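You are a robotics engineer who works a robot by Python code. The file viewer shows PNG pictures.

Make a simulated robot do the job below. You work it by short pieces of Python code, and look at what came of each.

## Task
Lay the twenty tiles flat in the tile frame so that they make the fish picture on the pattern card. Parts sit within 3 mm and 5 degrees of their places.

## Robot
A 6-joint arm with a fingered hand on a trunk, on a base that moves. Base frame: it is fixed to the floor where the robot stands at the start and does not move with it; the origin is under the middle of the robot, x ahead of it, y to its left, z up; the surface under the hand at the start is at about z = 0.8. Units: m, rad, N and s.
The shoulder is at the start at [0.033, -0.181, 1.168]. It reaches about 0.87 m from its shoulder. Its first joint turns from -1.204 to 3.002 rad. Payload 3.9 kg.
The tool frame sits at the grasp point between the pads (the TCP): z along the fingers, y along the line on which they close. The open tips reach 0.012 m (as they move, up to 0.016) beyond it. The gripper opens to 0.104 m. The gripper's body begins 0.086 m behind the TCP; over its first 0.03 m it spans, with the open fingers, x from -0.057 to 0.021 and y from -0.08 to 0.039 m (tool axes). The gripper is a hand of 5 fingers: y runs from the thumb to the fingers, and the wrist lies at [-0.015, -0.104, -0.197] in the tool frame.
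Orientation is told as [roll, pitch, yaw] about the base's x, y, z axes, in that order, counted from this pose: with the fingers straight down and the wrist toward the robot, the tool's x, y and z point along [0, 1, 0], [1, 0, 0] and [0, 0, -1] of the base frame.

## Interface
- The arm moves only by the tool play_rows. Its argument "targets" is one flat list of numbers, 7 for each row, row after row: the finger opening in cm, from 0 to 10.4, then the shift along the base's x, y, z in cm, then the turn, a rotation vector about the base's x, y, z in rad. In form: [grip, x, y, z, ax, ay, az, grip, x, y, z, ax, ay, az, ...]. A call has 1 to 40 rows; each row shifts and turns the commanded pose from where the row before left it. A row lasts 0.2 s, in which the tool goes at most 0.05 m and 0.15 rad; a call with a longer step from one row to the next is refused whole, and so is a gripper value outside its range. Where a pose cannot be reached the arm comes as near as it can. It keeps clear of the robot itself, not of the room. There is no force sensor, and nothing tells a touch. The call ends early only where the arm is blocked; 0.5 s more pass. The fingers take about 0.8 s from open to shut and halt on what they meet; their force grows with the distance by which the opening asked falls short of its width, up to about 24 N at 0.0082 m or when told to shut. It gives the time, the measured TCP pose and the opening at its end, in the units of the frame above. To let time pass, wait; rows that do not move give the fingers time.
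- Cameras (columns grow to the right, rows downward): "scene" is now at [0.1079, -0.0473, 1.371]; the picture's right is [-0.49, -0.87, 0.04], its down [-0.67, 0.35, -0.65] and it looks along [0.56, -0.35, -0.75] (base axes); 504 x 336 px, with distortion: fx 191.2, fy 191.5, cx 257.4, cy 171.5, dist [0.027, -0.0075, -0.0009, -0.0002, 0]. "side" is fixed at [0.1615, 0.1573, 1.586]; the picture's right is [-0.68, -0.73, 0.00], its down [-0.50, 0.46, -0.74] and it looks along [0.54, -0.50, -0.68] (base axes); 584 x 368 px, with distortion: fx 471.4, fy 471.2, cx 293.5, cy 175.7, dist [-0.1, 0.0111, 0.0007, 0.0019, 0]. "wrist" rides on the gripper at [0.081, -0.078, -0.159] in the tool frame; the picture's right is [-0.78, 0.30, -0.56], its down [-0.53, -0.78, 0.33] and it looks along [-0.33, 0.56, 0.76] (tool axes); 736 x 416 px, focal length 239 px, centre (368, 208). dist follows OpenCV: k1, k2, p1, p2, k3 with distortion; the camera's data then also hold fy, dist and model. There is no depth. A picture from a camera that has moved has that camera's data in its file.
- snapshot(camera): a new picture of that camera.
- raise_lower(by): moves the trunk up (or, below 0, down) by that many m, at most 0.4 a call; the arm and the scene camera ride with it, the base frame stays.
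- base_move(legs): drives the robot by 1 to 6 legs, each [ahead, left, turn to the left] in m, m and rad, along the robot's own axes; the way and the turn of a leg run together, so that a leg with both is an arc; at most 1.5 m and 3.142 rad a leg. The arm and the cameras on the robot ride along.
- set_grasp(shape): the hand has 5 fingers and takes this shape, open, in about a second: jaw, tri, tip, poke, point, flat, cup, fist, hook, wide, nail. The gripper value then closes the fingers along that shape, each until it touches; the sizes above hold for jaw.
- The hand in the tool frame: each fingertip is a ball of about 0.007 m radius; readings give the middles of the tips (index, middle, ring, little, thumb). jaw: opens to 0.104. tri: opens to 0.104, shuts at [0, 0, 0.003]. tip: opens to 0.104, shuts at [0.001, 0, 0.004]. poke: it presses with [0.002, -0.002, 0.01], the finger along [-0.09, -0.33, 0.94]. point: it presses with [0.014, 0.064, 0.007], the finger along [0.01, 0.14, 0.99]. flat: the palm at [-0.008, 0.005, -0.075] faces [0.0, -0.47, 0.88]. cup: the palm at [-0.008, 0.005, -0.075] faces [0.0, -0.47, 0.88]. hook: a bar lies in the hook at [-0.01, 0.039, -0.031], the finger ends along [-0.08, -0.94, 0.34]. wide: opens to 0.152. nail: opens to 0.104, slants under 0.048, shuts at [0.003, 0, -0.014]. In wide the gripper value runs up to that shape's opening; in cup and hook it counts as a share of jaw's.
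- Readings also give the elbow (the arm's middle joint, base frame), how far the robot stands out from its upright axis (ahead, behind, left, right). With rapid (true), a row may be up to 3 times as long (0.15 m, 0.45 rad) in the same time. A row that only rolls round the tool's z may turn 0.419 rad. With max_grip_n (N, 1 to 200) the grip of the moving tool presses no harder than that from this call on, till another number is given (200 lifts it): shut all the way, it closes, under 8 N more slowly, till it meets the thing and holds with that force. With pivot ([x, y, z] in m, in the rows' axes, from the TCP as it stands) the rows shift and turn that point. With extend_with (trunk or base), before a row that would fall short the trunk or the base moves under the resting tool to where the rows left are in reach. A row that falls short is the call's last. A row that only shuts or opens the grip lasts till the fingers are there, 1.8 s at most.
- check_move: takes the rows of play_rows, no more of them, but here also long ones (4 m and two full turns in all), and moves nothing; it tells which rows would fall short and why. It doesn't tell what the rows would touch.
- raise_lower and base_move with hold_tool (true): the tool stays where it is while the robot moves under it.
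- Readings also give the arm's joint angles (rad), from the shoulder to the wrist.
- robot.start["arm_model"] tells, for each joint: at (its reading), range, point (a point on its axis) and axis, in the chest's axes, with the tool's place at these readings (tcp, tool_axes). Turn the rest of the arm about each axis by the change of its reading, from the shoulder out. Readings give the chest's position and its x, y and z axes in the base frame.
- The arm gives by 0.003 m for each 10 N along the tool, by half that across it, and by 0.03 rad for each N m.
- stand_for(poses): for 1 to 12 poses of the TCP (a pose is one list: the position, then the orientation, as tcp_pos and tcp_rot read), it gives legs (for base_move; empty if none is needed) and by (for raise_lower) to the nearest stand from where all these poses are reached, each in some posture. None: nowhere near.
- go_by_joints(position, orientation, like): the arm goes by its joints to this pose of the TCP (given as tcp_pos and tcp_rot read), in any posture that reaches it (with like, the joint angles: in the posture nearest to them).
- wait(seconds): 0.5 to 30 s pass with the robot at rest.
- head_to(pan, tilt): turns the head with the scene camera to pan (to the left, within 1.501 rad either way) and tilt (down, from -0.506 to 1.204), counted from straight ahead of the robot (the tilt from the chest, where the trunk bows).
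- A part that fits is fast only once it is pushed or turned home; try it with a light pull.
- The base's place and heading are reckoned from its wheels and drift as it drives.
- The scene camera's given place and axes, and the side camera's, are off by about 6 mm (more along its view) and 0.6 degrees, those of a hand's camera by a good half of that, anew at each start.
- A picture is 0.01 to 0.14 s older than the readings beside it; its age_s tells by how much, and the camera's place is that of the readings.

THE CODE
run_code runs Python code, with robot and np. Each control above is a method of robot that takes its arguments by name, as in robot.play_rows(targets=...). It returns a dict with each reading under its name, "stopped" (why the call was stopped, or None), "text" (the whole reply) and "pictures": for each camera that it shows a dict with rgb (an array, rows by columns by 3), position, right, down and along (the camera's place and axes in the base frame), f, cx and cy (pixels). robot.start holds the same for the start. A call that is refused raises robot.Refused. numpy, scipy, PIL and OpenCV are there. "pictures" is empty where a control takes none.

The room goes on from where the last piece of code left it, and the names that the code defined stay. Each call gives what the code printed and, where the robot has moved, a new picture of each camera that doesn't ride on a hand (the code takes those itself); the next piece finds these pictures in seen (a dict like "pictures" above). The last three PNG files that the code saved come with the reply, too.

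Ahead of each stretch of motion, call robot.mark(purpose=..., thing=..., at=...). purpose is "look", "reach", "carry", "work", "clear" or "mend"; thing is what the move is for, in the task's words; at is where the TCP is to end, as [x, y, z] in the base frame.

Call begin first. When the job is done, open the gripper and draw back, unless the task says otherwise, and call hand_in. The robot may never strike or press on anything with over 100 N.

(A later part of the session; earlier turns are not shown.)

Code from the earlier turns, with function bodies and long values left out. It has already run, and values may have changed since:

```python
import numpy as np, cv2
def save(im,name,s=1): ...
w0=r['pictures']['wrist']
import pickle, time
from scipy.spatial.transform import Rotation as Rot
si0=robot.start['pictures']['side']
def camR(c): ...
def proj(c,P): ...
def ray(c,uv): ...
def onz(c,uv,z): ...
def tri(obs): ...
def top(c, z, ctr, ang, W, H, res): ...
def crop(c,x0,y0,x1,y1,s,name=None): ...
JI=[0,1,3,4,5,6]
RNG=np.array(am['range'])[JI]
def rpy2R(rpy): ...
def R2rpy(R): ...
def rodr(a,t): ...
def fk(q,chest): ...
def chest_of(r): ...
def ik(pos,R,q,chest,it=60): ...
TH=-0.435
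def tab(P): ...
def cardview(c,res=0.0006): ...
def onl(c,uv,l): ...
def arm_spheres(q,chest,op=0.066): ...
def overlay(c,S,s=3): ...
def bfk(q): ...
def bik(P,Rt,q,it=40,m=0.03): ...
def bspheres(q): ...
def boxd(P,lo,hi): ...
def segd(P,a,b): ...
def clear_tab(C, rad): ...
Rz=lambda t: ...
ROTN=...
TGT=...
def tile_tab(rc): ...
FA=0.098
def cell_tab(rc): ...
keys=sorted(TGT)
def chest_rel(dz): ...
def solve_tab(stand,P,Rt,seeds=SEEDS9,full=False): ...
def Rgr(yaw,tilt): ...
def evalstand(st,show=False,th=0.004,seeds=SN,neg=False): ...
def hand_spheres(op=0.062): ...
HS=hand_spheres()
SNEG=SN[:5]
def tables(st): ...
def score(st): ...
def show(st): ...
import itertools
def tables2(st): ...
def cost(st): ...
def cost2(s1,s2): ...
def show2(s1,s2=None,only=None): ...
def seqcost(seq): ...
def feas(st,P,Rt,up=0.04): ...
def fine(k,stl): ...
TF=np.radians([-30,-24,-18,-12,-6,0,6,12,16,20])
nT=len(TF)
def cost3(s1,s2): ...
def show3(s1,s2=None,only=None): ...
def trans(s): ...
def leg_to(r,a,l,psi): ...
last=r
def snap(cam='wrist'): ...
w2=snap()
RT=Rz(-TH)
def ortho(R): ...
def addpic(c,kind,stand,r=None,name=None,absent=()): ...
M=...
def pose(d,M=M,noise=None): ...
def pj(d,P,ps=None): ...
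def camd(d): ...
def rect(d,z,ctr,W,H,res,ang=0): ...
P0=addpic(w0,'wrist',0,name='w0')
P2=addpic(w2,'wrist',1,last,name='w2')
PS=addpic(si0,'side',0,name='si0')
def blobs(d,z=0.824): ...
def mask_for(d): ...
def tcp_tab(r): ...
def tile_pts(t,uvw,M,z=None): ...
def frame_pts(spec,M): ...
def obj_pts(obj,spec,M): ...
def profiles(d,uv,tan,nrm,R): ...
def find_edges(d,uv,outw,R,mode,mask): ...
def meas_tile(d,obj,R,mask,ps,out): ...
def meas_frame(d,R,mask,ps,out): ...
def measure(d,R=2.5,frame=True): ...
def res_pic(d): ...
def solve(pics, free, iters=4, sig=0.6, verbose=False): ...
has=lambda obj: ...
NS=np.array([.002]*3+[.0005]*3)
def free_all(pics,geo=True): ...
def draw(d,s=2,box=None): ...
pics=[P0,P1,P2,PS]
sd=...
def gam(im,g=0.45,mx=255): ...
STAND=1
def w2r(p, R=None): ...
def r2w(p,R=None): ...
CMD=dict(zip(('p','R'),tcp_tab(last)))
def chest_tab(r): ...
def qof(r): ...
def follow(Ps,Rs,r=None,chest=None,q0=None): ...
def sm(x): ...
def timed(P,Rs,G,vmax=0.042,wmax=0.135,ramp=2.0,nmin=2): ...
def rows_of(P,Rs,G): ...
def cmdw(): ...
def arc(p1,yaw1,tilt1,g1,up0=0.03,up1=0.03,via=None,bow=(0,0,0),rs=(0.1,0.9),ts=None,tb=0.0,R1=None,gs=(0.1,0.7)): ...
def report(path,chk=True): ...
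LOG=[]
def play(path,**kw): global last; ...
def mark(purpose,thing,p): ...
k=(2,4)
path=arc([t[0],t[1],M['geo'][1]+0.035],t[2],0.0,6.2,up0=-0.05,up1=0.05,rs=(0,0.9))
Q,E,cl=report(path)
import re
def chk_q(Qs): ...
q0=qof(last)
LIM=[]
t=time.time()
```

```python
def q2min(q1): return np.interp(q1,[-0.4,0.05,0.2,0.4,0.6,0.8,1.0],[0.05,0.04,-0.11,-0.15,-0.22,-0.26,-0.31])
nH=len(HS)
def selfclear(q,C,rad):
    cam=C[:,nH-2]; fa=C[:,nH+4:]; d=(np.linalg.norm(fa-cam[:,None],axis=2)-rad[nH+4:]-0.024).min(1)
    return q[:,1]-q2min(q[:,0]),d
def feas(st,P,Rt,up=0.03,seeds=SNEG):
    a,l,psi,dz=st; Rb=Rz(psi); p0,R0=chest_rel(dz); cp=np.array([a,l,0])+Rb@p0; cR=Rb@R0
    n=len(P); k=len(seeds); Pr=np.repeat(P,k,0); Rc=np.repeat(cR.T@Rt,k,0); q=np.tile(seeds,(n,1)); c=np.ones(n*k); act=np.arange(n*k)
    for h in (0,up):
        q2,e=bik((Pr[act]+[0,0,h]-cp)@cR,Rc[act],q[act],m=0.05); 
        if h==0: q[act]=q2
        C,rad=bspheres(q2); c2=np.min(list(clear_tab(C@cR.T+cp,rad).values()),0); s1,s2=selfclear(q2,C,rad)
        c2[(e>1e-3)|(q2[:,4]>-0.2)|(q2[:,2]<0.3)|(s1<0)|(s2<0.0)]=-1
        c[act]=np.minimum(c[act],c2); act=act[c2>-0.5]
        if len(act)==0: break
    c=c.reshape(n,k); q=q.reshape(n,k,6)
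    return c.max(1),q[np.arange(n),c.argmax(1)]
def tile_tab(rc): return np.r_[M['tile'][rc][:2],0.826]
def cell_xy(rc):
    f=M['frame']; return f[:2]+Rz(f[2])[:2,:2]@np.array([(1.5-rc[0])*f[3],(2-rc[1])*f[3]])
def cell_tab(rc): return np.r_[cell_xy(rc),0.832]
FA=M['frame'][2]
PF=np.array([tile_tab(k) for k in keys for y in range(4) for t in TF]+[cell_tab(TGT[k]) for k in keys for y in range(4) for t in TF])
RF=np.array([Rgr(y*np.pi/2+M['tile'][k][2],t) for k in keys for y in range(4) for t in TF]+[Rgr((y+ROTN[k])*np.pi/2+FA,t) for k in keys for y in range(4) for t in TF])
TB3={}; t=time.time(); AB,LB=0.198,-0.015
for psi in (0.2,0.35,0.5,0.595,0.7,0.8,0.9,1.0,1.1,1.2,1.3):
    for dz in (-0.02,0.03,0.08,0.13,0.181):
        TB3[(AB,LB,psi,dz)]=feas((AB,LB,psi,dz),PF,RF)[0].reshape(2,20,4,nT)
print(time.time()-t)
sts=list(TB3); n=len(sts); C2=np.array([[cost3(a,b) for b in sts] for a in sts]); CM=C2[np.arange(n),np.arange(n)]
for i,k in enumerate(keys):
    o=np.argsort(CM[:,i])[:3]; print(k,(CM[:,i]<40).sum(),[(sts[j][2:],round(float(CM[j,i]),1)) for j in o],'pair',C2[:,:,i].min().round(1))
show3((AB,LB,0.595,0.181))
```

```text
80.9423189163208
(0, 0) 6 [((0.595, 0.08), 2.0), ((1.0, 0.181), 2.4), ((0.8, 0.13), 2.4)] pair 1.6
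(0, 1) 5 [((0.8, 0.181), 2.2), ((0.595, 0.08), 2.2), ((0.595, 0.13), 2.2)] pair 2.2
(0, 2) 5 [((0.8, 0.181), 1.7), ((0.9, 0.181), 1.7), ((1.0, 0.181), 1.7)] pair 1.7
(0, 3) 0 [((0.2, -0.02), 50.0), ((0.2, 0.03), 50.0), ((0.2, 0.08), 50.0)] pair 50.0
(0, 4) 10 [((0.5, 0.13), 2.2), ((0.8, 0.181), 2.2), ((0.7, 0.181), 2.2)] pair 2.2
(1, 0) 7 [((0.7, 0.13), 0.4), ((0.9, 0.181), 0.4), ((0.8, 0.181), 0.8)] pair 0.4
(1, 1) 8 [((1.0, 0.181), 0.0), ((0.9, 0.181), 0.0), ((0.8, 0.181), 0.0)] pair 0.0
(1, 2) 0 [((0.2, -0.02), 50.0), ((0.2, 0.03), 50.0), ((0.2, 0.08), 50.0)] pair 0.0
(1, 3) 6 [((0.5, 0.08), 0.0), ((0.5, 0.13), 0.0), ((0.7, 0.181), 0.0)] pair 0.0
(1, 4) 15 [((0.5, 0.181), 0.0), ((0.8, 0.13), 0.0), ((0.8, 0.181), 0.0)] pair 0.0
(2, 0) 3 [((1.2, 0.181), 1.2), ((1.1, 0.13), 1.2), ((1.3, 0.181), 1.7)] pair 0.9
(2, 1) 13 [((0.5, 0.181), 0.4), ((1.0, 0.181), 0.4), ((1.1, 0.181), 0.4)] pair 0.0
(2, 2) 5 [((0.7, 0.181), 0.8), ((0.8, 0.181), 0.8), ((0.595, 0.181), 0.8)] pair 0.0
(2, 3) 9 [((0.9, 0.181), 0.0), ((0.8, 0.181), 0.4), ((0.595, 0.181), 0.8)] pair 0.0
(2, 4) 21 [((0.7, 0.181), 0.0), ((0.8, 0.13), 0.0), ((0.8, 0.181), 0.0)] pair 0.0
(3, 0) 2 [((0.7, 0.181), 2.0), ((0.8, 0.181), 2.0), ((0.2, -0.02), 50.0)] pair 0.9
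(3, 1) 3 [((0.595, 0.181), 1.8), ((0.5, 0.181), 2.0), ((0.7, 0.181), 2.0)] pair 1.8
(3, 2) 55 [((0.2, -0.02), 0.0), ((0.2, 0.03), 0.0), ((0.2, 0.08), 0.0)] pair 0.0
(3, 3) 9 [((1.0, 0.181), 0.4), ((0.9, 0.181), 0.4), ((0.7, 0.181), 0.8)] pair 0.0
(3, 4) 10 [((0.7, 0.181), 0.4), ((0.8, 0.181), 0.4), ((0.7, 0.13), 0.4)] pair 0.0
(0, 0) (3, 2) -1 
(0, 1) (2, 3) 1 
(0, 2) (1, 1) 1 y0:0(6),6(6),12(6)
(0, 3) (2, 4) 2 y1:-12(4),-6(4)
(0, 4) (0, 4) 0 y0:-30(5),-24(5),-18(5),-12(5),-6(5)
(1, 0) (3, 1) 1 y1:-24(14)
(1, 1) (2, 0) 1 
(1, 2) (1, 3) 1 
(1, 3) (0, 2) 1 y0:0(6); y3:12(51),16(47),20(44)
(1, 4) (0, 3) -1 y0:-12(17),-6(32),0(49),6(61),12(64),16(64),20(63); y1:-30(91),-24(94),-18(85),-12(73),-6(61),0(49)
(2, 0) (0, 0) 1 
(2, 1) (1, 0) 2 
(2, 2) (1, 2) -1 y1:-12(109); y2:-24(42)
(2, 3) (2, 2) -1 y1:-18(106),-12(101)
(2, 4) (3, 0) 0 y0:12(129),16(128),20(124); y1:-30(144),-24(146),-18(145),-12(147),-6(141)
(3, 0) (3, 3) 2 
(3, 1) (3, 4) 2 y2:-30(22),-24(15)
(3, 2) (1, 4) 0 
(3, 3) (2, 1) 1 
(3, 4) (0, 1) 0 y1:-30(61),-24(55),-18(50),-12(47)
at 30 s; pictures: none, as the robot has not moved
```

```python
c0,c2,cs=camd(P0),camd(P2),camd(PS)
h=np.array([.5,.5])
def T(*o): P,e=tri([(c,np.array(uv)/s-h) for c,uv,s in o]); return P.round(4),e
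print('rail mount',T((c0,(1070,388),2),(cs,(1168,175),3)))
print('tray far-left',T((c0,(536,26),2),(c2,(476,113),2),(cs,(360,612),3)))
print('tray far-right',T((c0,(739,316),2),(c2,(668,481),2),(cs,(876,503),3)))
print('joint cross',T((c0,(1228,232),2),(cs,(1106,21),3)))
def plane_of(c,uv1,uv2,s):
    d=ray(c,np.array([uv1,uv2])/s-h); n=np.cross(d[0],d[1]); n/=np.linalg.norm(n); return n,n@c['position']
def vline(ps):
    A=np.array([p[0] for p in ps]); b=np.array([p[1] for p in ps])
    return [np.linalg.lstsq(A[:,:2],b-A[:,2]*z,rcond=None)[0].round(4) for z in (0.85,1.0)]
print('corner',vline([plane_of(c2,(474,105),(492,3),2),plane_of(cs,(352,600),(188,158),3),plane_of(c0,(532,22),(538,1),2)]))
print('joint',vline([plane_of(c2,(1040,2),(1358,525),2),plane_of(cs,(1106,21),(1058,466),3),plane_of(c0,(1085,2),(1415,535),2)]))
for z in (0.805,0.81): print(z,'junction',[onz(c,np.array(uv)/s-h,z)[0].round(4) for c,uv,s in ((c2,(680,505),2),(c2,(725,585),2),(c2,(848,828),2),(cs,(900,498),3),(cs,(1058,468),3),(c0,(760,350),2))])
print('frame bottom corner',T((cs,(625/7+280,856/7+155),1),(c0,(503,530),2)))
print('cardBL',T((c0,(765,738),2),(cs,(1421,660),3)))
# card's left edge from w0, side, and scene
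n1=plane_of(c0,(765,738),(828,830),2); n2=plane_of(cs,(1421,660),(1404,420),3)
for z in (0.81,0.9,1.07): print(z,np.linalg.solve(np.array([n1[0][:2],n2[0][:2]]),np.array([n1[1]-n1[0][2]*z,n2[1]-n2[0][2]*z])).round(4))
save(gam(crop(w2,200,0,440,130,6),0.7,200),'a.png')
```

```text
rail mount (array([ 0.9142, -0.2879,  1.0761]), [array([0., 0.]), array([-0.,  0.])])
tray far-left (array([0.9142, 0.3612, 0.8138]), [array([-0. , -0.3]), array([ 0.5, -0.3]), array([0.3, 0.5])])
tray far-right (array([ 0.9051, -0.0553,  0.8196]), [array([-0.1, -0.1]), array([ 0.2, -0.2]), array([0.2, 0.1])])
joint cross (array([ 0.9167, -0.2238,  1.2025]), [array([0.6, 0.2]), array([-0.3,  0.2])])
corner [array([0.9122, 0.364 ]), array([0.9178, 0.3665])]
joint [array([ 6.0943, -2.91  ]), array([ 3.8934, -1.7684])]
0.805 junction [array([ 0.9119, -0.082 ,  0.805 ]), array([ 0.914 , -0.1715,  0.805 ]), array([ 0.9072, -0.4257,  0.805 ]), array([ 0.921, -0.081,  0.805]), array([ 0.9157, -0.2227,  0.805 ]), array([ 0.9164, -0.1039,  0.805 ])]
0.81 junction [array([ 0.9091, -0.0816,  0.81  ]), array([ 0.9112, -0.1701,  0.81  ]), array([ 0.9044, -0.4212,  0.81  ]), array([ 0.9157, -0.0791,  0.81  ]), array([ 0.9103, -0.22  ,  0.81  ]), array([ 0.911, -0.104,  0.81 ])]
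frame bottom corner (array([ 0.5574, -0.1044,  0.8066]), [array([-0.1, -0. ]), array([-0. ,  0.1])])
cardBL (array([ 0.6232, -0.3947,  0.8065]), [array([-0.2, -0.3]), array([ 0.3, -0.1])])
0.81 [ 0.6219 -0.392 ]
0.9 [ 0.588 -0.34 ]
1.07 [ 0.5238 -0.2417]
at 30 s; pictures: a.png
```

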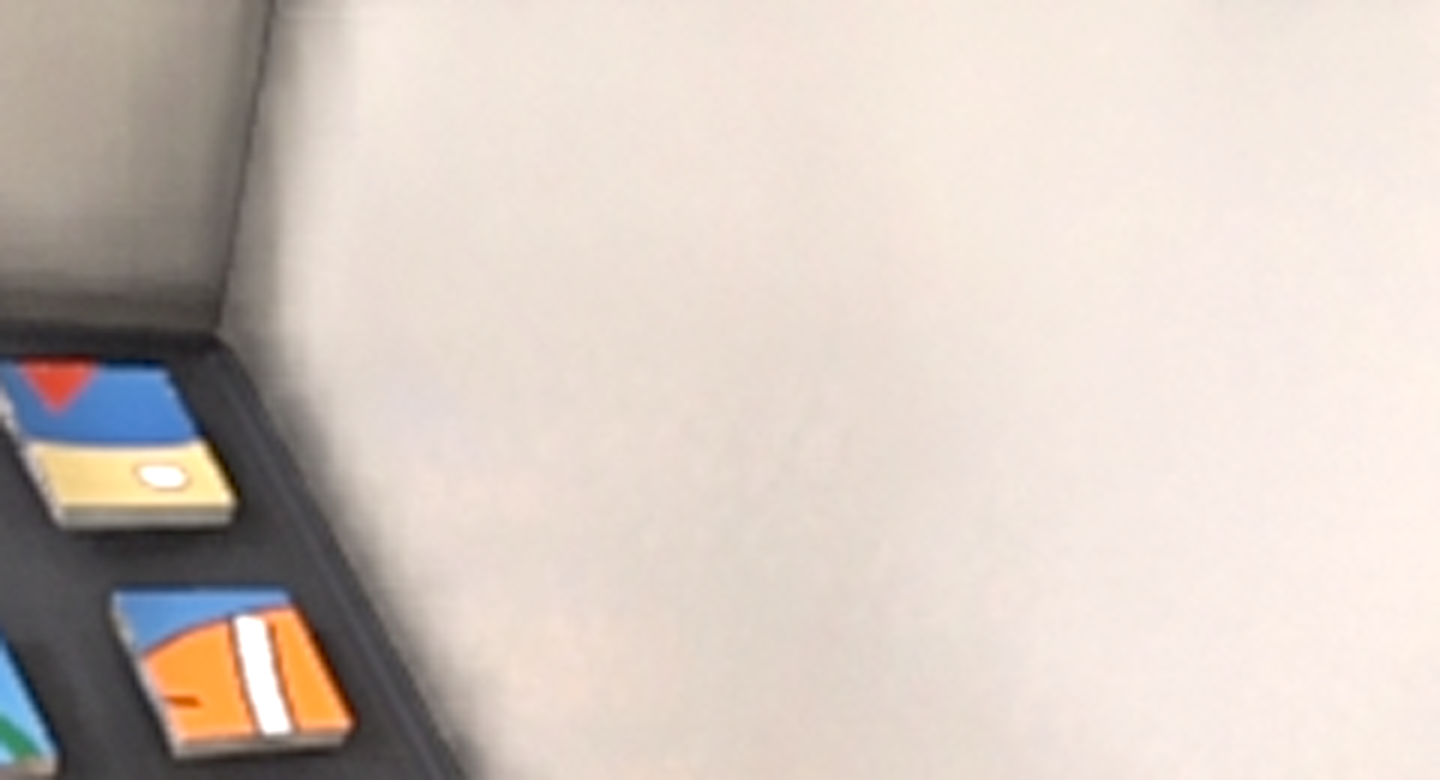

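```python
def clear_tab(C,rad):
    d={'back':0.913-C[...,0],'left':0.365-C[...,1],
       'hose':np.minimum(boxd(C,(0.0,0.155,0.8),(0.47,0.5,1.26)),boxd(C,(0.0,0.30,0.8),(0.50,0.5,1.5))),
       'rail':np.minimum(segd(C,(0.853,-0.268,1.076),(0.853,-0.9,1.076))-0.011,segd(C,(0.853,-0.288,1.076),(0.913,-0.288,1.076))-0.023)}
    t=np.clip(((C[...,0]-0.619)*0.149+(C[...,2]-0.8065)*0.265)/(0.149**2+0.265**2),0,1)
    near=np.stack([0.619+0.149*t,np.minimum(C[...,1],-0.385),0.8065+0.265*t],-1)
    d['card']=np.linalg.norm(C-near,axis=-1)
    tb=boxd(C,(0.487,-2,0.7),(1,1,0.83)); tb[...,:len(HS)]=1
    d['table']=tb
    return {k:(v-rad).min(-1) for k,v in d.items()}
HS=hand_spheres(0.058)
TB3={}; t=time.time()
for psi in (0.45,0.595,0.7,0.8,0.9,1.0,1.1,1.2,1.3):
    for dz in (0.08,0.13,0.181):
        TB3[(AB,LB,psi,dz)]=feas((AB,LB,psi,dz),PF,RF)[0].reshape(2,20,4,nT)
print(time.time()-t)
def cost3(s1,s2):
    m=np.minimum(TB3[s1][0],TB3[s2][1])
    c=np.abs(np.degrees(TF))[None,None]/15+np.where(m>0.004,np.maximum(0,0.015-m)*100,50)
    c=c.min((1,2)); c[keys.index((3,2))]=0; return c
sts=list(TB3); n=len(sts); C2=np.array([[cost3(a,b) for b in sts] for a in sts]); CM=C2[np.arange(n),np.arange(n)]
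for L in (1,2,3):
    b=sorted((seqcost(s)[0]+trans(s),s) for s in itertools.product(range(n),repeat=L))
    for c,s in b[:5]: print(round(c,1),[sts[i][2:] for i in s],list(seqcost(s)[2].values()),[k for k,x in zip(keys,seqcost(s)[1]) if x>40])
    print()
for psi in (0.7,0.8,1.0): print(psi); show3((AB,LB,psi,0.181))
```

```text
35.75412845611572
214.1 [(0.8, 0.181)] [] [(0, 0), (1, 2), (2, 0), (3, 1)]
263.3 [(0.7, 0.181)] [] [(0, 0), (0, 1), (1, 2), (2, 0), (2, 1)]
314.0 [(0.7, 0.13)] [] [(1, 2), (2, 0), (2, 2), (3, 0), (3, 1), (3, 3)]
361.1 [(0.9, 0.181)] [] [(0, 1), (0, 4), (1, 2), (1, 3), (3, 0), (3, 1), (3, 4)]
410.0 [(0.595, 0.181)] [] [(0, 0), (0, 1), (1, 1), (1, 2), (2, 0), (2, 1), (3, 0), (3, 3)]

67.3 [(0.9, 0.181), (0.7, 0.181)] [(0, 1)] [(1, 2)]
68.5 [(1.0, 0.181), (0.7, 0.181)] [(0, 1)] [(1, 2)]
113.4 [(0.9, 0.181), (0.595, 0.181)] [(0, 1)] [(1, 2), (3, 0)]
114.7 [(1.0, 0.181), (0.595, 0.181)] [(1, 2)] [(0, 1), (3, 0)]
115.1 [(0.7, 0.181), (0.9, 0.181)] [] [(0, 1), (1, 2)]

16.8 [(0.8, 0.181), (1.0, 0.181), (0.595, 0.181)] [(1, 2)] []
16.8 [(1.0, 0.181), (0.595, 0.181), (0.8, 0.181)] [(1, 2)] []
17.2 [(1.1, 0.181), (0.9, 0.181), (0.7, 0.181)] [(1, 2), (0, 1)] []
17.2 [(0.8, 0.181), (0.9, 0.181), (0.595, 0.181)] [(1, 2)] []
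17.2 [(0.9, 0.181), (0.595, 0.181), (0.8, 0.181)] [(1, 2)] []

0.7
(0, 0) (3, 2) -1 
(0, 1) (2, 3) 1 
(0, 2) (1, 1) 1 y0:-6(7),0(7),6(7),12(7)
(0, 3) (2, 4) 2 y1:-18(12),-12(10),-6(5)
(0, 4) (0, 4) 0 y0:-30(6),-24(6),-18(6),-12(6); y3:20(10)
(1, 0) (3, 1) 1 y1:-30(6),-24(6),-18(6),-12(6)
(1, 1) (2, 0) 1 y0:20(39); y1:-30(44),-24(59),-18(77)
(1, 2) (1, 3) 1 
(1, 3) (0, 2) 1 y0:-24(22),-18(12),-12(5),-6(5),0(11); y3:0(34),6(52),12(56),16(52)
(1, 4) (0, 3) -1 y0:-12(18),-6(33),0(50),6(65),12(69),16(70),20(69); y1:-30(90),-24(98),-18(92),-12(80),-6(67),0(55)
(2, 0) (0, 0) 1 
(2, 1) (1, 0) 2 
(2, 2) (1, 2) -1 y1:-18(102),-12(115); y2:-12(30)
(2, 3) (2, 2) -1 y1:-30(90),-24(101),-18(110),-12(108)
(2, 4) (3, 0) 0 y0:0(110),6(125),12(123),16(119),20(113); y1:0(137); y2:-30(57)
(3, 0) (3, 3) 2 y2:-30(24)
(3, 1) (3, 4) 2 y2:-30(30)
(3, 2) (1, 4) 0 
(3, 3) (2, 1) 1 y1:-12(54)
(3, 4) (0, 1) 0 y0:20(101); y1:-24(63),-18(58),-12(54),-6(34),0(11)
0.8
(0, 0) (3, 2) -1 
(0, 1) (2, 3) 1 y1:-18(4)
(0, 2) (1, 1) 1 y0:0(7),6(7),12(7); y1:-18(8),-12(10),-6(4)
(0, 3) (2, 4) 2 y0:16(4),20(7); y1:-30(13),-24(12),-18(12),-12(10)
(0, 4) (0, 4) 0 y0:-30(6); y3:20(10)
(1, 0) (3, 1) 1 y0:20(9); y1:-30(6),-24(6),-18(6),-12(6),-6(6)
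(1, 1) (2, 0) 1 y0:0(17),6(24),12(33),16(41),20(49); y1:-30(44),-24(59),-18(77),-12(84),-6(84)
(1, 2) (1, 3) 1 
(1, 3) (0, 2) 1 y0:-6(5),0(6); y3:-6(17)
(1, 4) (0, 3) -1 y0:-12(18),-6(33),0(50),6(65),12(69),16(70),20(69); y1:-30(92),-24(98),-18(92)
(2, 0) (0, 0) 1 
(2, 1) (1, 0) 2 y2:-30(59)
(2, 2) (1, 2) -1 y1:-24(83),-18(101),-12(115); y3:-6(4)
(2, 3) (2, 2) -1 y0:12(77),16(87),20(98); y1:-30(91),-24(102),-18(111); y3:6(29)
(2, 4) (3, 0) 0 y0:-12(83),-6(98),0(115),6(121),12(118),16(111); y1:12(116); y2:-30(57),-24(58),-18(58); y3:12(71)
(3, 0) (3, 3) 2 y2:-30(24)
(3, 1) (3, 4) 2 
(3, 2) (1, 4) 0 
(3, 3) (2, 1) 1 y1:-18(39),-12(54)
(3, 4) (0, 1) 0 y0:12(105),16(97); y1:-12(54),-6(34),0(11)
1.0
(0, 0) (3, 2) -1 y1:-30(6)
(0, 1) (2, 3) 1 
(0, 2) (1, 1) 1 y1:-18(8),-12(9),-6(4)
(0, 3) (2, 4) 2 
(0, 4) (0, 4) 0 
(1, 0) (3, 1) 1 
(1, 1) (2, 0) 1 y1:-18(77),-12(84),-6(84),0(79)
(1, 2) (1, 3) 1 
(1, 3) (0, 2) 1 
(1, 4) (0, 3) -1 y0:-12(18)
(2, 0) (0, 0) 1 y1:-6(5)
(2, 1) (1, 0) 2 y2:-30(59),-24(59),-18(60),-12(60),-6(52)
(2, 2) (1, 2) -1 y1:-30(68)
(2, 3) (2, 2) -1 y0:-18(33); y3:20(20)
(2, 4) (3, 0) 0 y0:-30(52),-24(63),-18(76),-12(93),-6(113); y2:0(60); y3:20(54)
(3, 0) (3, 3) 2 
(3, 1) (3, 4) 2 
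(3, 2) (1, 4) 0 
(3, 3) (2, 1) 1 y2:-12(110),-6(108)
(3, 4) (0, 1) 0
at 30 s; pictures: none, as the robot has not moved
```

```python
def follow(Ps,Rs,r=None,chest=None,q0=None):
    r=r or last; cp,cR=chest or chest_tab(r); q=(qof(r) if q0 is None else q0)[None].copy(); Q=[];E=[]
    for p,R in zip(Ps,Rs):
        q,e=bik(((p-cp)@cR)[None],(cR.T@R)[None],q,m=0.02); Q.append(q[0]); E.append(e[0])
    Q=np.array(Q); C,rad=bspheres(Q); cl=clear_tab(C@cR.T+cp,rad); s1,s2=selfclear(Q,C,rad); cl['q2']=s1; cl['cam']=s2
    return Q,np.array(E),cl
k=(1,4); t=M['tile'][k]; hp=np.array([t[0],t[1],M['geo'][1]+0.03])
path=arc(hp,t[2],0.0,6.0,up0=-0.05,up1=0.05,rs=(0,0.9))
Q,E,cl=report(path)
```

```text
rows 8 ikerr 0.0002 dq 0.22 clear {'back': 64, 'left': 264, 'hose': 164, 'rail': 142, 'card': 205, 'table': 132, 'q2': 134, 'cam': -6} qend [ 0.14  0.09  1.54 -0.28 -1.14  0.64] margin [1.26 0.49 0.44 2.18 0.57 2.37]
every row is in reach
fingertips at the last pose, as now bent (base frame): [[0.752, -0.354, 0.858], [0.692, -0.337, 0.907], [0.682, -0.35, 0.915], [0.676, -0.36, 0.921], [0.644, -0.306, 0.858]]
at 33 s; pictures: scene, side
```

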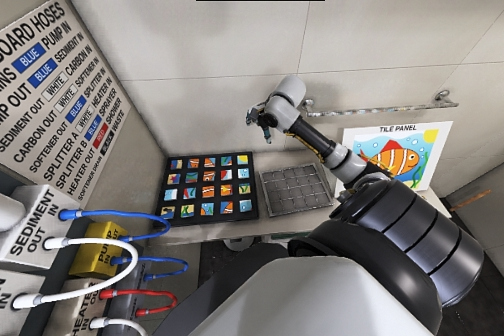

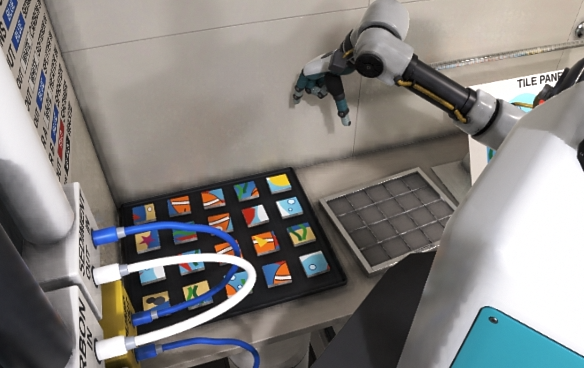

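```python
print(cl['cam'].round(3))
q0=qof(last)
for q6 in (-1.4,-1.95):
    a=q0.copy(); a[4]=q6; a[1]=1.0; a[0]=0.5; a[5]=-1.0
    Qs=[q0+(a-q0)*s for s in np.linspace(0.2,1,5)]+[np.r_[a[:5],v] for v in np.arange(-0.9,2.5,0.1)]
    i,tx=chk_q(Qs); C,rad=bspheres(np.array(Qs)); s2=selfclear(np.array(Qs),C,rad)[1]
    print(q6,i,tx[:260]); print((s2*1000).round())
```

```text
[-0.006 -0.006 -0.006 -0.004 -0.001  0.003  0.006  0.006]
-1.4 None every row is in reach
[-13. -11.  -8. -11.  -4.  -7. -10. -11. -11.  -9.  -5.  -7. -10. -13.
 -14. -13. -11.  -8.  -4.  -0.   4.   9.  15.  20.  26.  31.  36.  39.
  42.  44.  47.  50.  52.  55.  57.  60.  62.  64.  65.]
-1.95 None every row is in reach
[-13. -11. -21. -30. -45. -42. -35. -33. -33. -31. -26. -20. -14. -13.
 -14. -13. -11.  -8.  -4.  -0.   4.   9.  15.  20.  26.  31.  36.  39.
  42.  44.  47.  50.  52.  55.  57.  60.  62.  64.  65.]
at 36 s; pictures: scene, side
```

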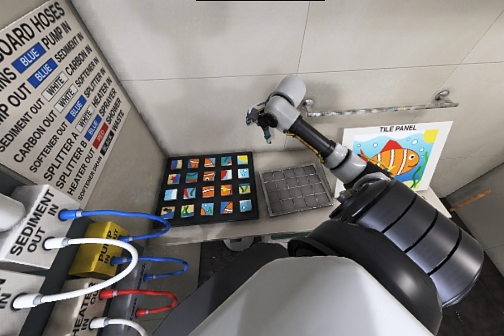

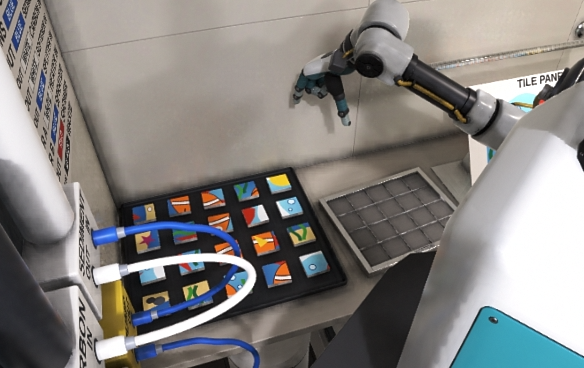

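```python
def selfclear(q,C,rad):
    cam=C[:,nH-2]; fa=C[:,nH+4:]; d=(np.linalg.norm(fa-cam[:,None],axis=2)-rad[nH+4:]-0.024).min(1)
    return q[:,1]-q2min(q[:,0]),d+0.016
mark('reach','tile with two bubbles and white wave',tile_tab(k))
r=play(path)
def look(name,local=True,R=(4,2.5,1.5)):
    d=addpic(snap(),'wrist',STAND,last,name=name); d['cmd']=(CMD['p'].copy(),CMD['R'].copy())
    for rr in R:
        measure(d,rr); solve([d],[(d['noise'],np.zeros(6),NS*2,lambda d:True)],2)
    print(name,'n',len(res_pic(d)),'res',np.median(np.abs(res_pic(d))).round(3),'noise',(d['noise']*1000).round(1))
    return d
d=look('hover14'); pics.append(d)
save(draw(d,2),'a.png'); si5=snap('side'); crop(si5,220,90,400,260,6,'b.png')
```

```text
t 38.3 stopped None read-cmd mm [-0.6  0.8  1.2] mrad [ 3. -3.  1.] grip 0.0592 tips [[-0.6, 36.5, 4.4], [0.0, -36.5, 3.3]] chest z 1.3516
hover14 n 636 res 0.122 noise [-1.9  1.3  0.2 -1.3 -1.4 -0.1]
at 38 s; pictures: scene, side, a.png, b.png
```

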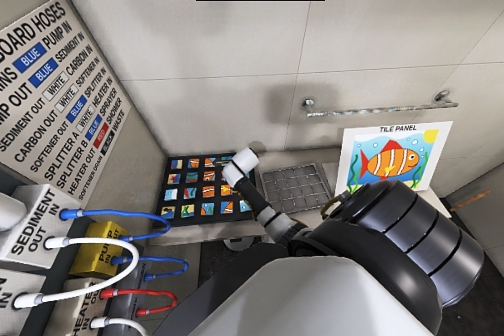

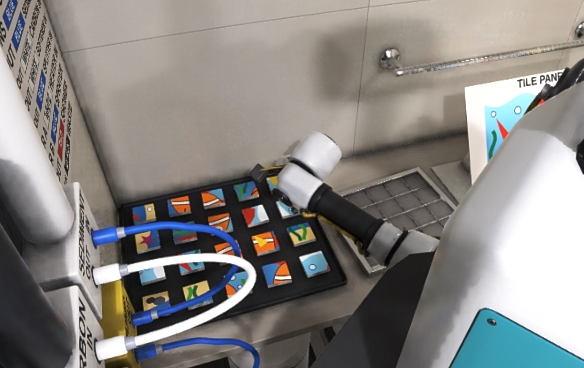

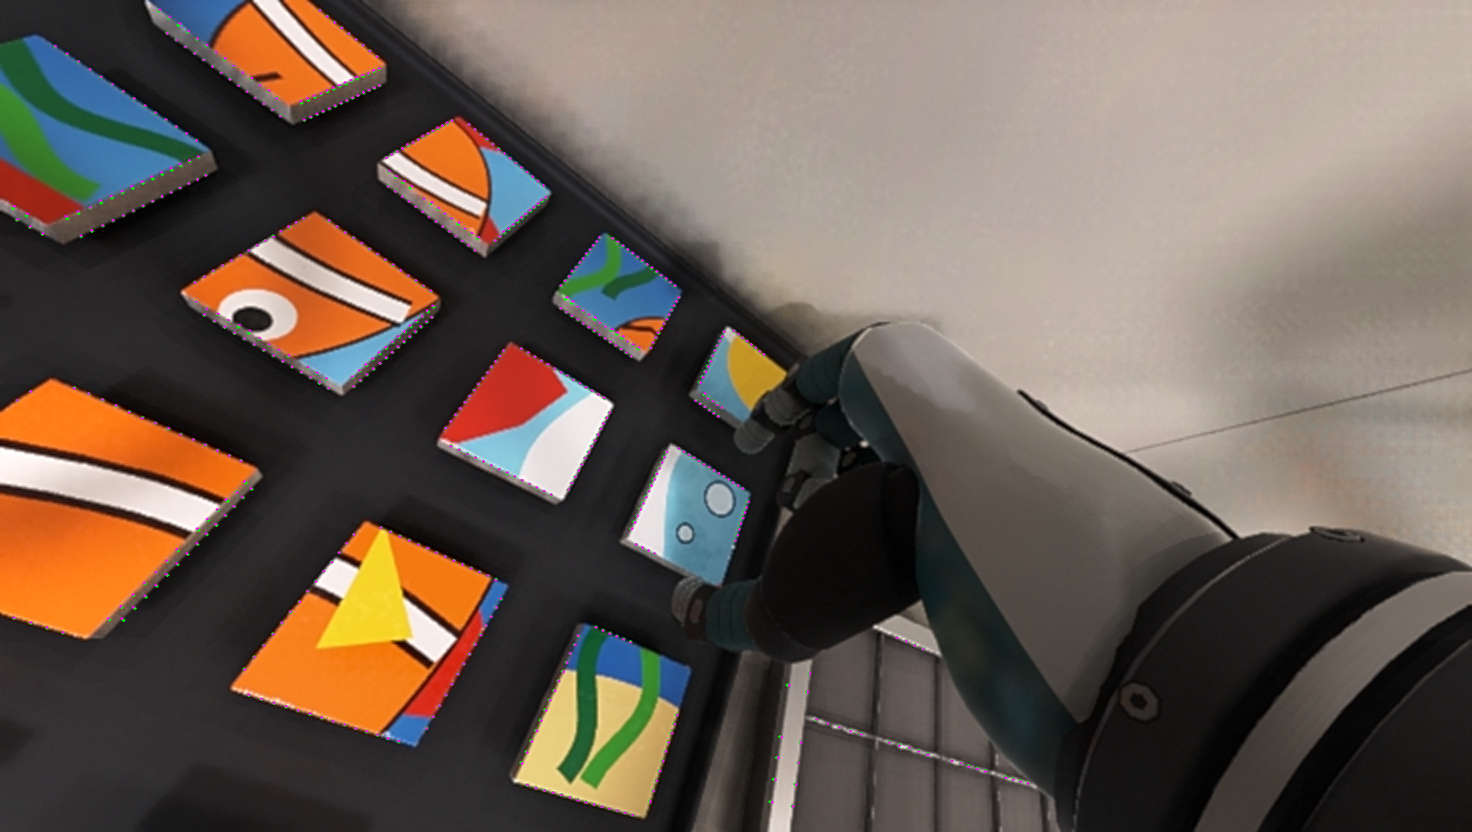

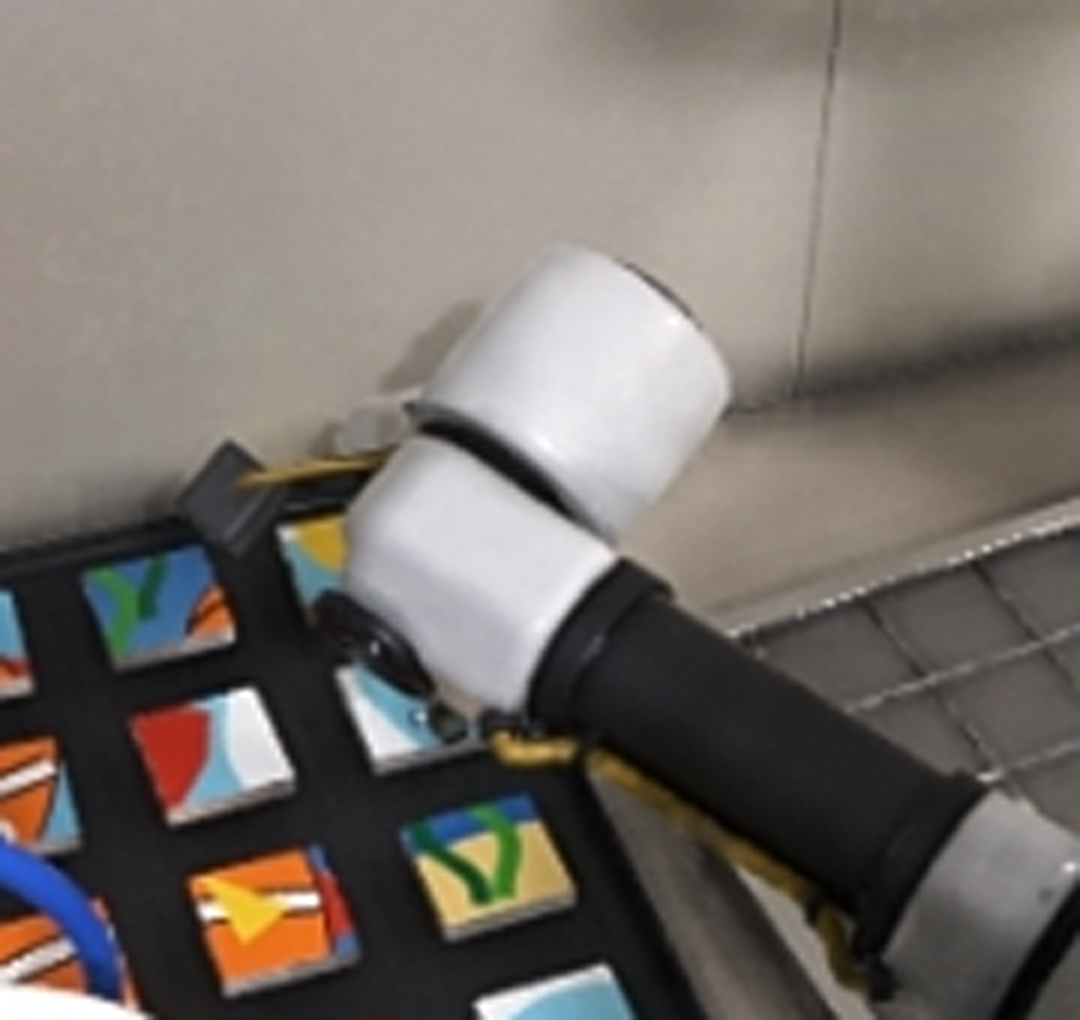

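```python
M['fs']=np.array([1.0])
def pj(d,P,ps=None):
    p,R=ps if ps is not None else pose(d); w=d['kind']=='wrist'; s=M['fs'][0] if w else 1; px=M['pix'] if w else (-.5,-.5)
    return proj(dict(position=p,right=R[:,0],down=R[:,1],along=R[:,2],f=d['f']*s,fy=d['fy']*s,cx=d['cx']+px[0],cy=d['cy']+px[1],dist=d['dist']),P)
def camd(d):
    p,R=pose(d); w=d['kind']=='wrist'; s=M['fs'][0] if w else 1; px=M['pix'] if w else (-.5,-.5)
    c=dict(position=p,right=R[:,0],down=R[:,1],along=R[:,2],f=d['f']*s,fy=d['fy']*s,cx=d['cx']+px[0],cy=d['cy']+px[1],rgb=d['rgb'])
    if d['dist'] is not None: c['dist']=d['dist']
    return c
def ba(pics,intr=False,Rs=(1.5,1.5),extra=[]):
    for R in Rs:
        for d in pics: measure(d,R)
        F=free_all(pics)+extra
        if intr: F+=[(M['pix'],np.array([-.5,-.5]),[1,1],lambda d:d['kind']=='wrist'),(M['fs'],np.array([1.0]),[.003],lambda d:d['kind']=='wrist')]
        sd=solve(pics,F,2)
    np.set_printoptions(suppress=True,linewidth=200)
    print('geo',(M['geo']*[1e3,1e3,1e3,1]).round(2),'sd z',round(sd[(id(M['geo']),1)]*1e3,2),'ext',(M['ext']*1e3).round(1),'pix',M['pix'].round(2),M['fs'].round(4),'stand',{k:(v*1e3).round(1) for k,v in M['stand'].items()}); print('frame',(M['frame']*1e3).round(2),'zp',M['zp'].round(4))
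    for d in pics[-8:]: print(' ',d['name'],len(res_pic(d)),np.median(np.abs(res_pic(d))).round(3),(d['noise']*1e3).round(1))
    return sd
sd=ba(pics); sd=ba(pics,True)
def tcp_vis(d):
    # TCP pose in the true table frame as implied by the picture
    pt,Rt=tcp_tab(d['r']); n=d['noise']; Rn=Rot.from_rotvec(n[:3]).as_matrix(); p=pt+n[3:]; R=Rn@Rt
    s=M['stand'][d['stand']]; Rs=Rz(s[2]); c0=np.array([0.2,0,0]); return c0+Rs@(p-c0)+np.r_[s[:2],0],Rs@R
def tipsview(d,s=8,box=(310,180,430,330),g=0.55):
    im=cv2.resize(gam(d['rgb'],g),None,fx=s,fy=s,interpolation=cv2.INTER_CUBIC).copy(); p,R=tcp_vis(d); ft=np.array(d['r']['fingertips']); ps=pose(d)
    for t in ft[[0,4]]:
        c=p+R@t; v=c-ps[0]; v/=np.linalg.norm(v); a=np.cross(v,[0,0,1]); a/=np.linalg.norm(a); b=np.cross(v,a); th=np.linspace(0,2*np.pi,40)
        uv=pj(d,c+0.007*(np.cos(th)[:,None]*a+np.sin(th)[:,None]*b)); cv2.polylines(im,[((uv+.5)*s).astype(np.int32)],True,(255,0,0),1)
    return im[box[1]*s:box[3]*s,box[0]*s:box[2]*s]
save(np.hstack([tipsview(d),np.pad(tipsview(P2,6,(310,170,410,370)),((0,0),(0,0),(0,0)))]),'a.png')
```

```text
geo [ 47.72 827.66   8.05   0.38] sd z 2.61 ext [ 3.3  0.3  1.8  0.  -0.1  2.1] pix [-0.5 -0.5] [1.] stand {0: array([ 2.3,  1.8, -4.6]), 1: array([0., 0., 0.])}
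frame [ 684.91 -227.29  103.95   50.68   -0.64   11.97  821.84  819.89] zp [0.826]
  w0 839 0.049 [ 0.2 -0.4  0.1  0.  -0.  -0. ]
  w1 843 0.049 [-0.1 -0.6 -0.1 -0.   0.   0. ]
  w2 981 0.053 [ 0.9  0.5 -0.2  0.   0.1  0.1]
  si0 508 0.049 [0. 0. 0. 0. 0. 0.]
  hover14 636 0.055 [-0.5  0.6  0.3 -0.1 -0.1 -0.1]
geo [ 47.71 827.85   8.03   0.37] sd z 2.61 ext [ 2.5  0.1  2.   0.  -0.   2.1] pix [-0.47 -0.05] [1.0005] stand {0: array([ 2.2,  1.6, -4.6]), 1: array([0., 0., 0.])}
frame [ 684.95 -227.06  103.91   50.69   -0.68   11.97  821.95  820.09] zp [0.826]
  w0 840 0.049 [ 0.2 -0.5  0.1  0.  -0.   0. ]
  w1 841 0.049 [-0.1 -0.6 -0.2 -0.   0.   0. ]
  w2 984 0.053 [ 0.6  0.6 -0.1  0.   0.1 -0. ]
  si0 509 0.05 [0. 0. 0. 0. 0. 0.]
  hover14 639 0.057 [-0.2  0.6  0.2 -0.1 -0.1 -0.1]
at 38 s; pictures: a.png
```

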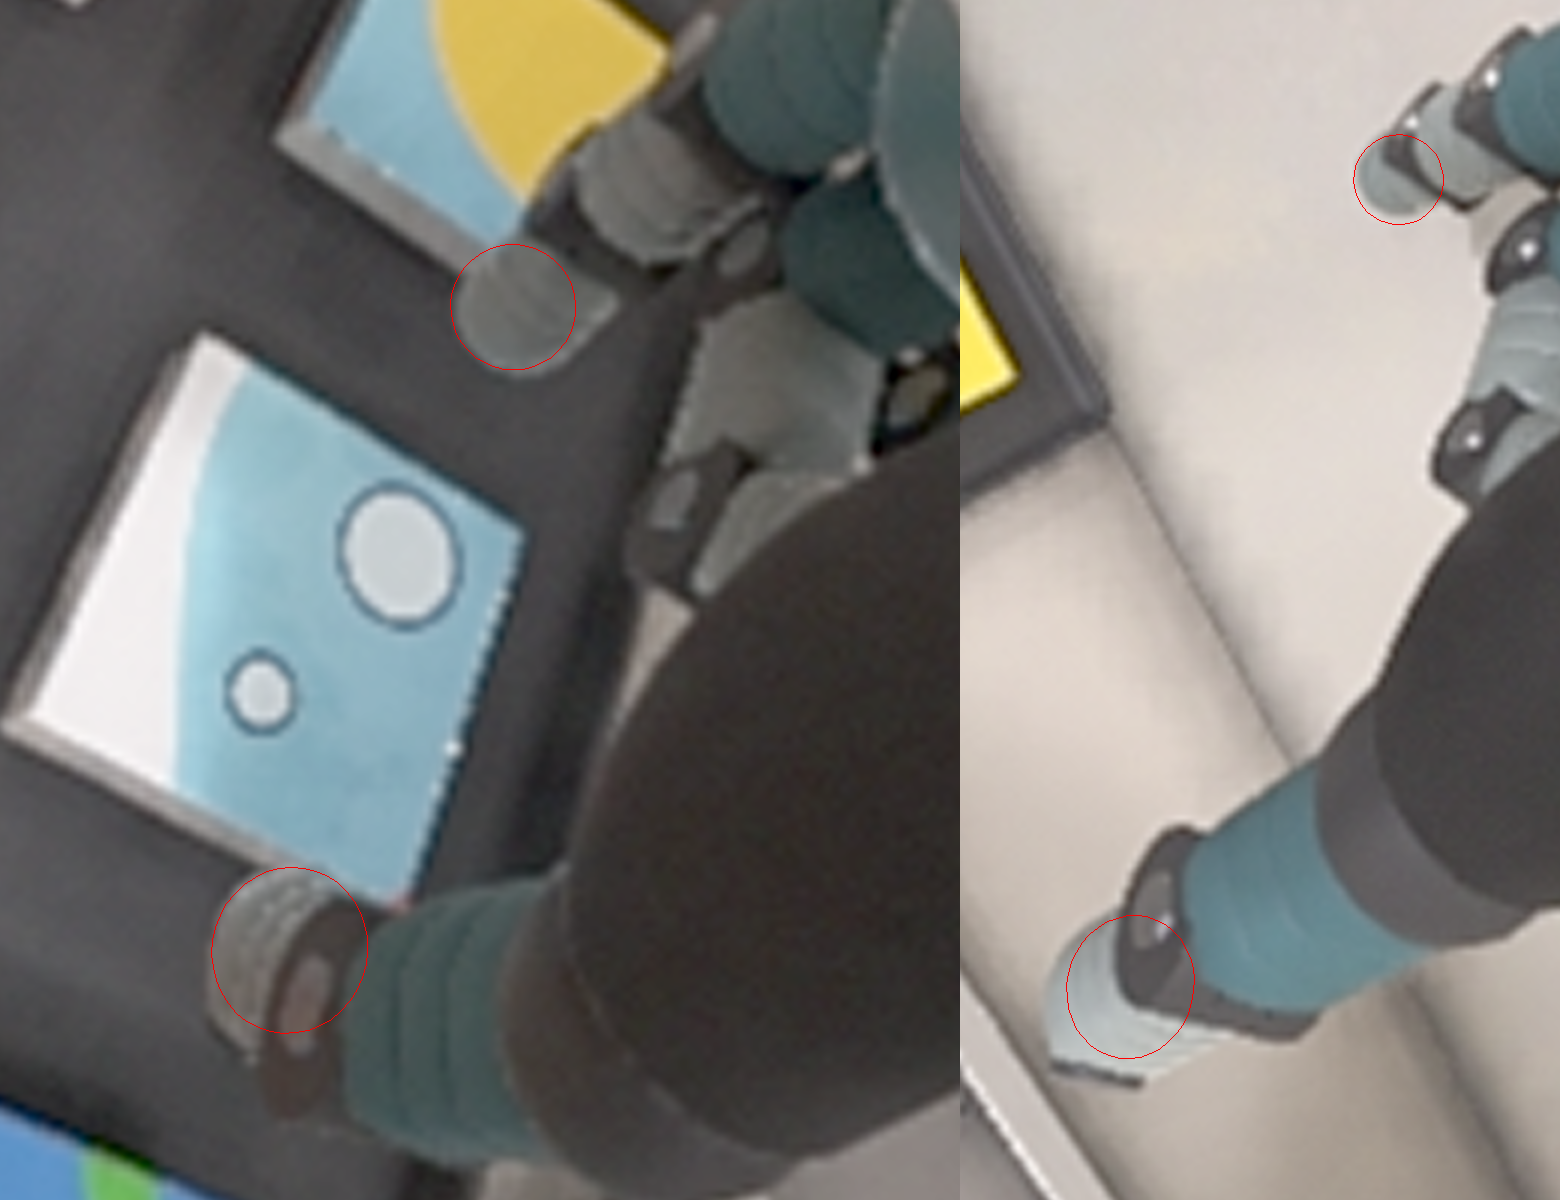

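```python
def line(p1,R1,g1=None,n=None,vmax=0.015,tail=[]):
    p0,R0=cmdw(); s=np.linspace(0,1,41); rv=Rot.from_matrix(R1@R0.T).as_rotvec(); g1=CMD['g'] if g1 is None else g1
    P=p0+s[:,None]*(np.asarray(p1)-p0); Rs=Rot.from_rotvec(s[:,None]*rv).as_matrix()@R0; G=CMD['g']+(g1-CMD['g'])*s
    P,Rs,G=timed(P,Rs,G,vmax=vmax,ramp=1.5,nmin=n or 1)
    for g in tail: P=np.vstack([P,P[-1]]); Rs=np.concatenate([Rs,Rs[-1:]]); G=np.r_[G,g]
    return dict(P=P,R=Rs,G=G)
def servo(d,pt,Rt):
    # commanded pose that brings the seen TCP to (pt,Rt)
    pv,Rv=tcp_vis(d); pc,Rc=r2w(*d['cmd']); return pc+(pt-pv),(Rt@Rv.T)@Rc
t=M['tile'][k]; pg=np.array([t[0],t[1],M['geo'][1]+0.0005]); Rg=Rgr(t[2],0)
pc,Rc=servo(d,pg,Rg); print(tcp_vis(d)[0],pg,pc)
path=line(pc,Rc,tail=[0.0]); print(path['P'].round(4),path['G'])
r=play(path,max_grip_n=6)
dg=look('grip14',R=(2.5,1.5))
save(tipsview(dg),'a.png'); save(draw(dg,2),'b.png')
```

```text
[ 0.77378302 -0.00525289  0.85850627] [ 0.77704517 -0.00600272  0.82835416] [ 0.77769507 -0.00669887  0.82723   ]
[[ 0.7748 -0.006   0.8536]
 [ 0.7761 -0.0063  0.8423]
 [ 0.7773 -0.0066  0.831 ]
 [ 0.7777 -0.0067  0.8272]
 [ 0.7777 -0.0067  0.8272]] [6. 6. 6. 6. 0.]
t 41.7 stopped None read-cmd mm [-0.8  0.2  1.6] mrad [ 5. -5.  4.] grip 0.0426 tips [[-0.2, 28.6, 4.4], [-0.6, -30.0, 3.7]] chest z 1.3516
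grip14 n 568 res 0.055 noise [ 1.3  1.2 -1.  -0.1  0.9  0.6]
at 42 s; pictures: scene, side, a.png, b.png
```

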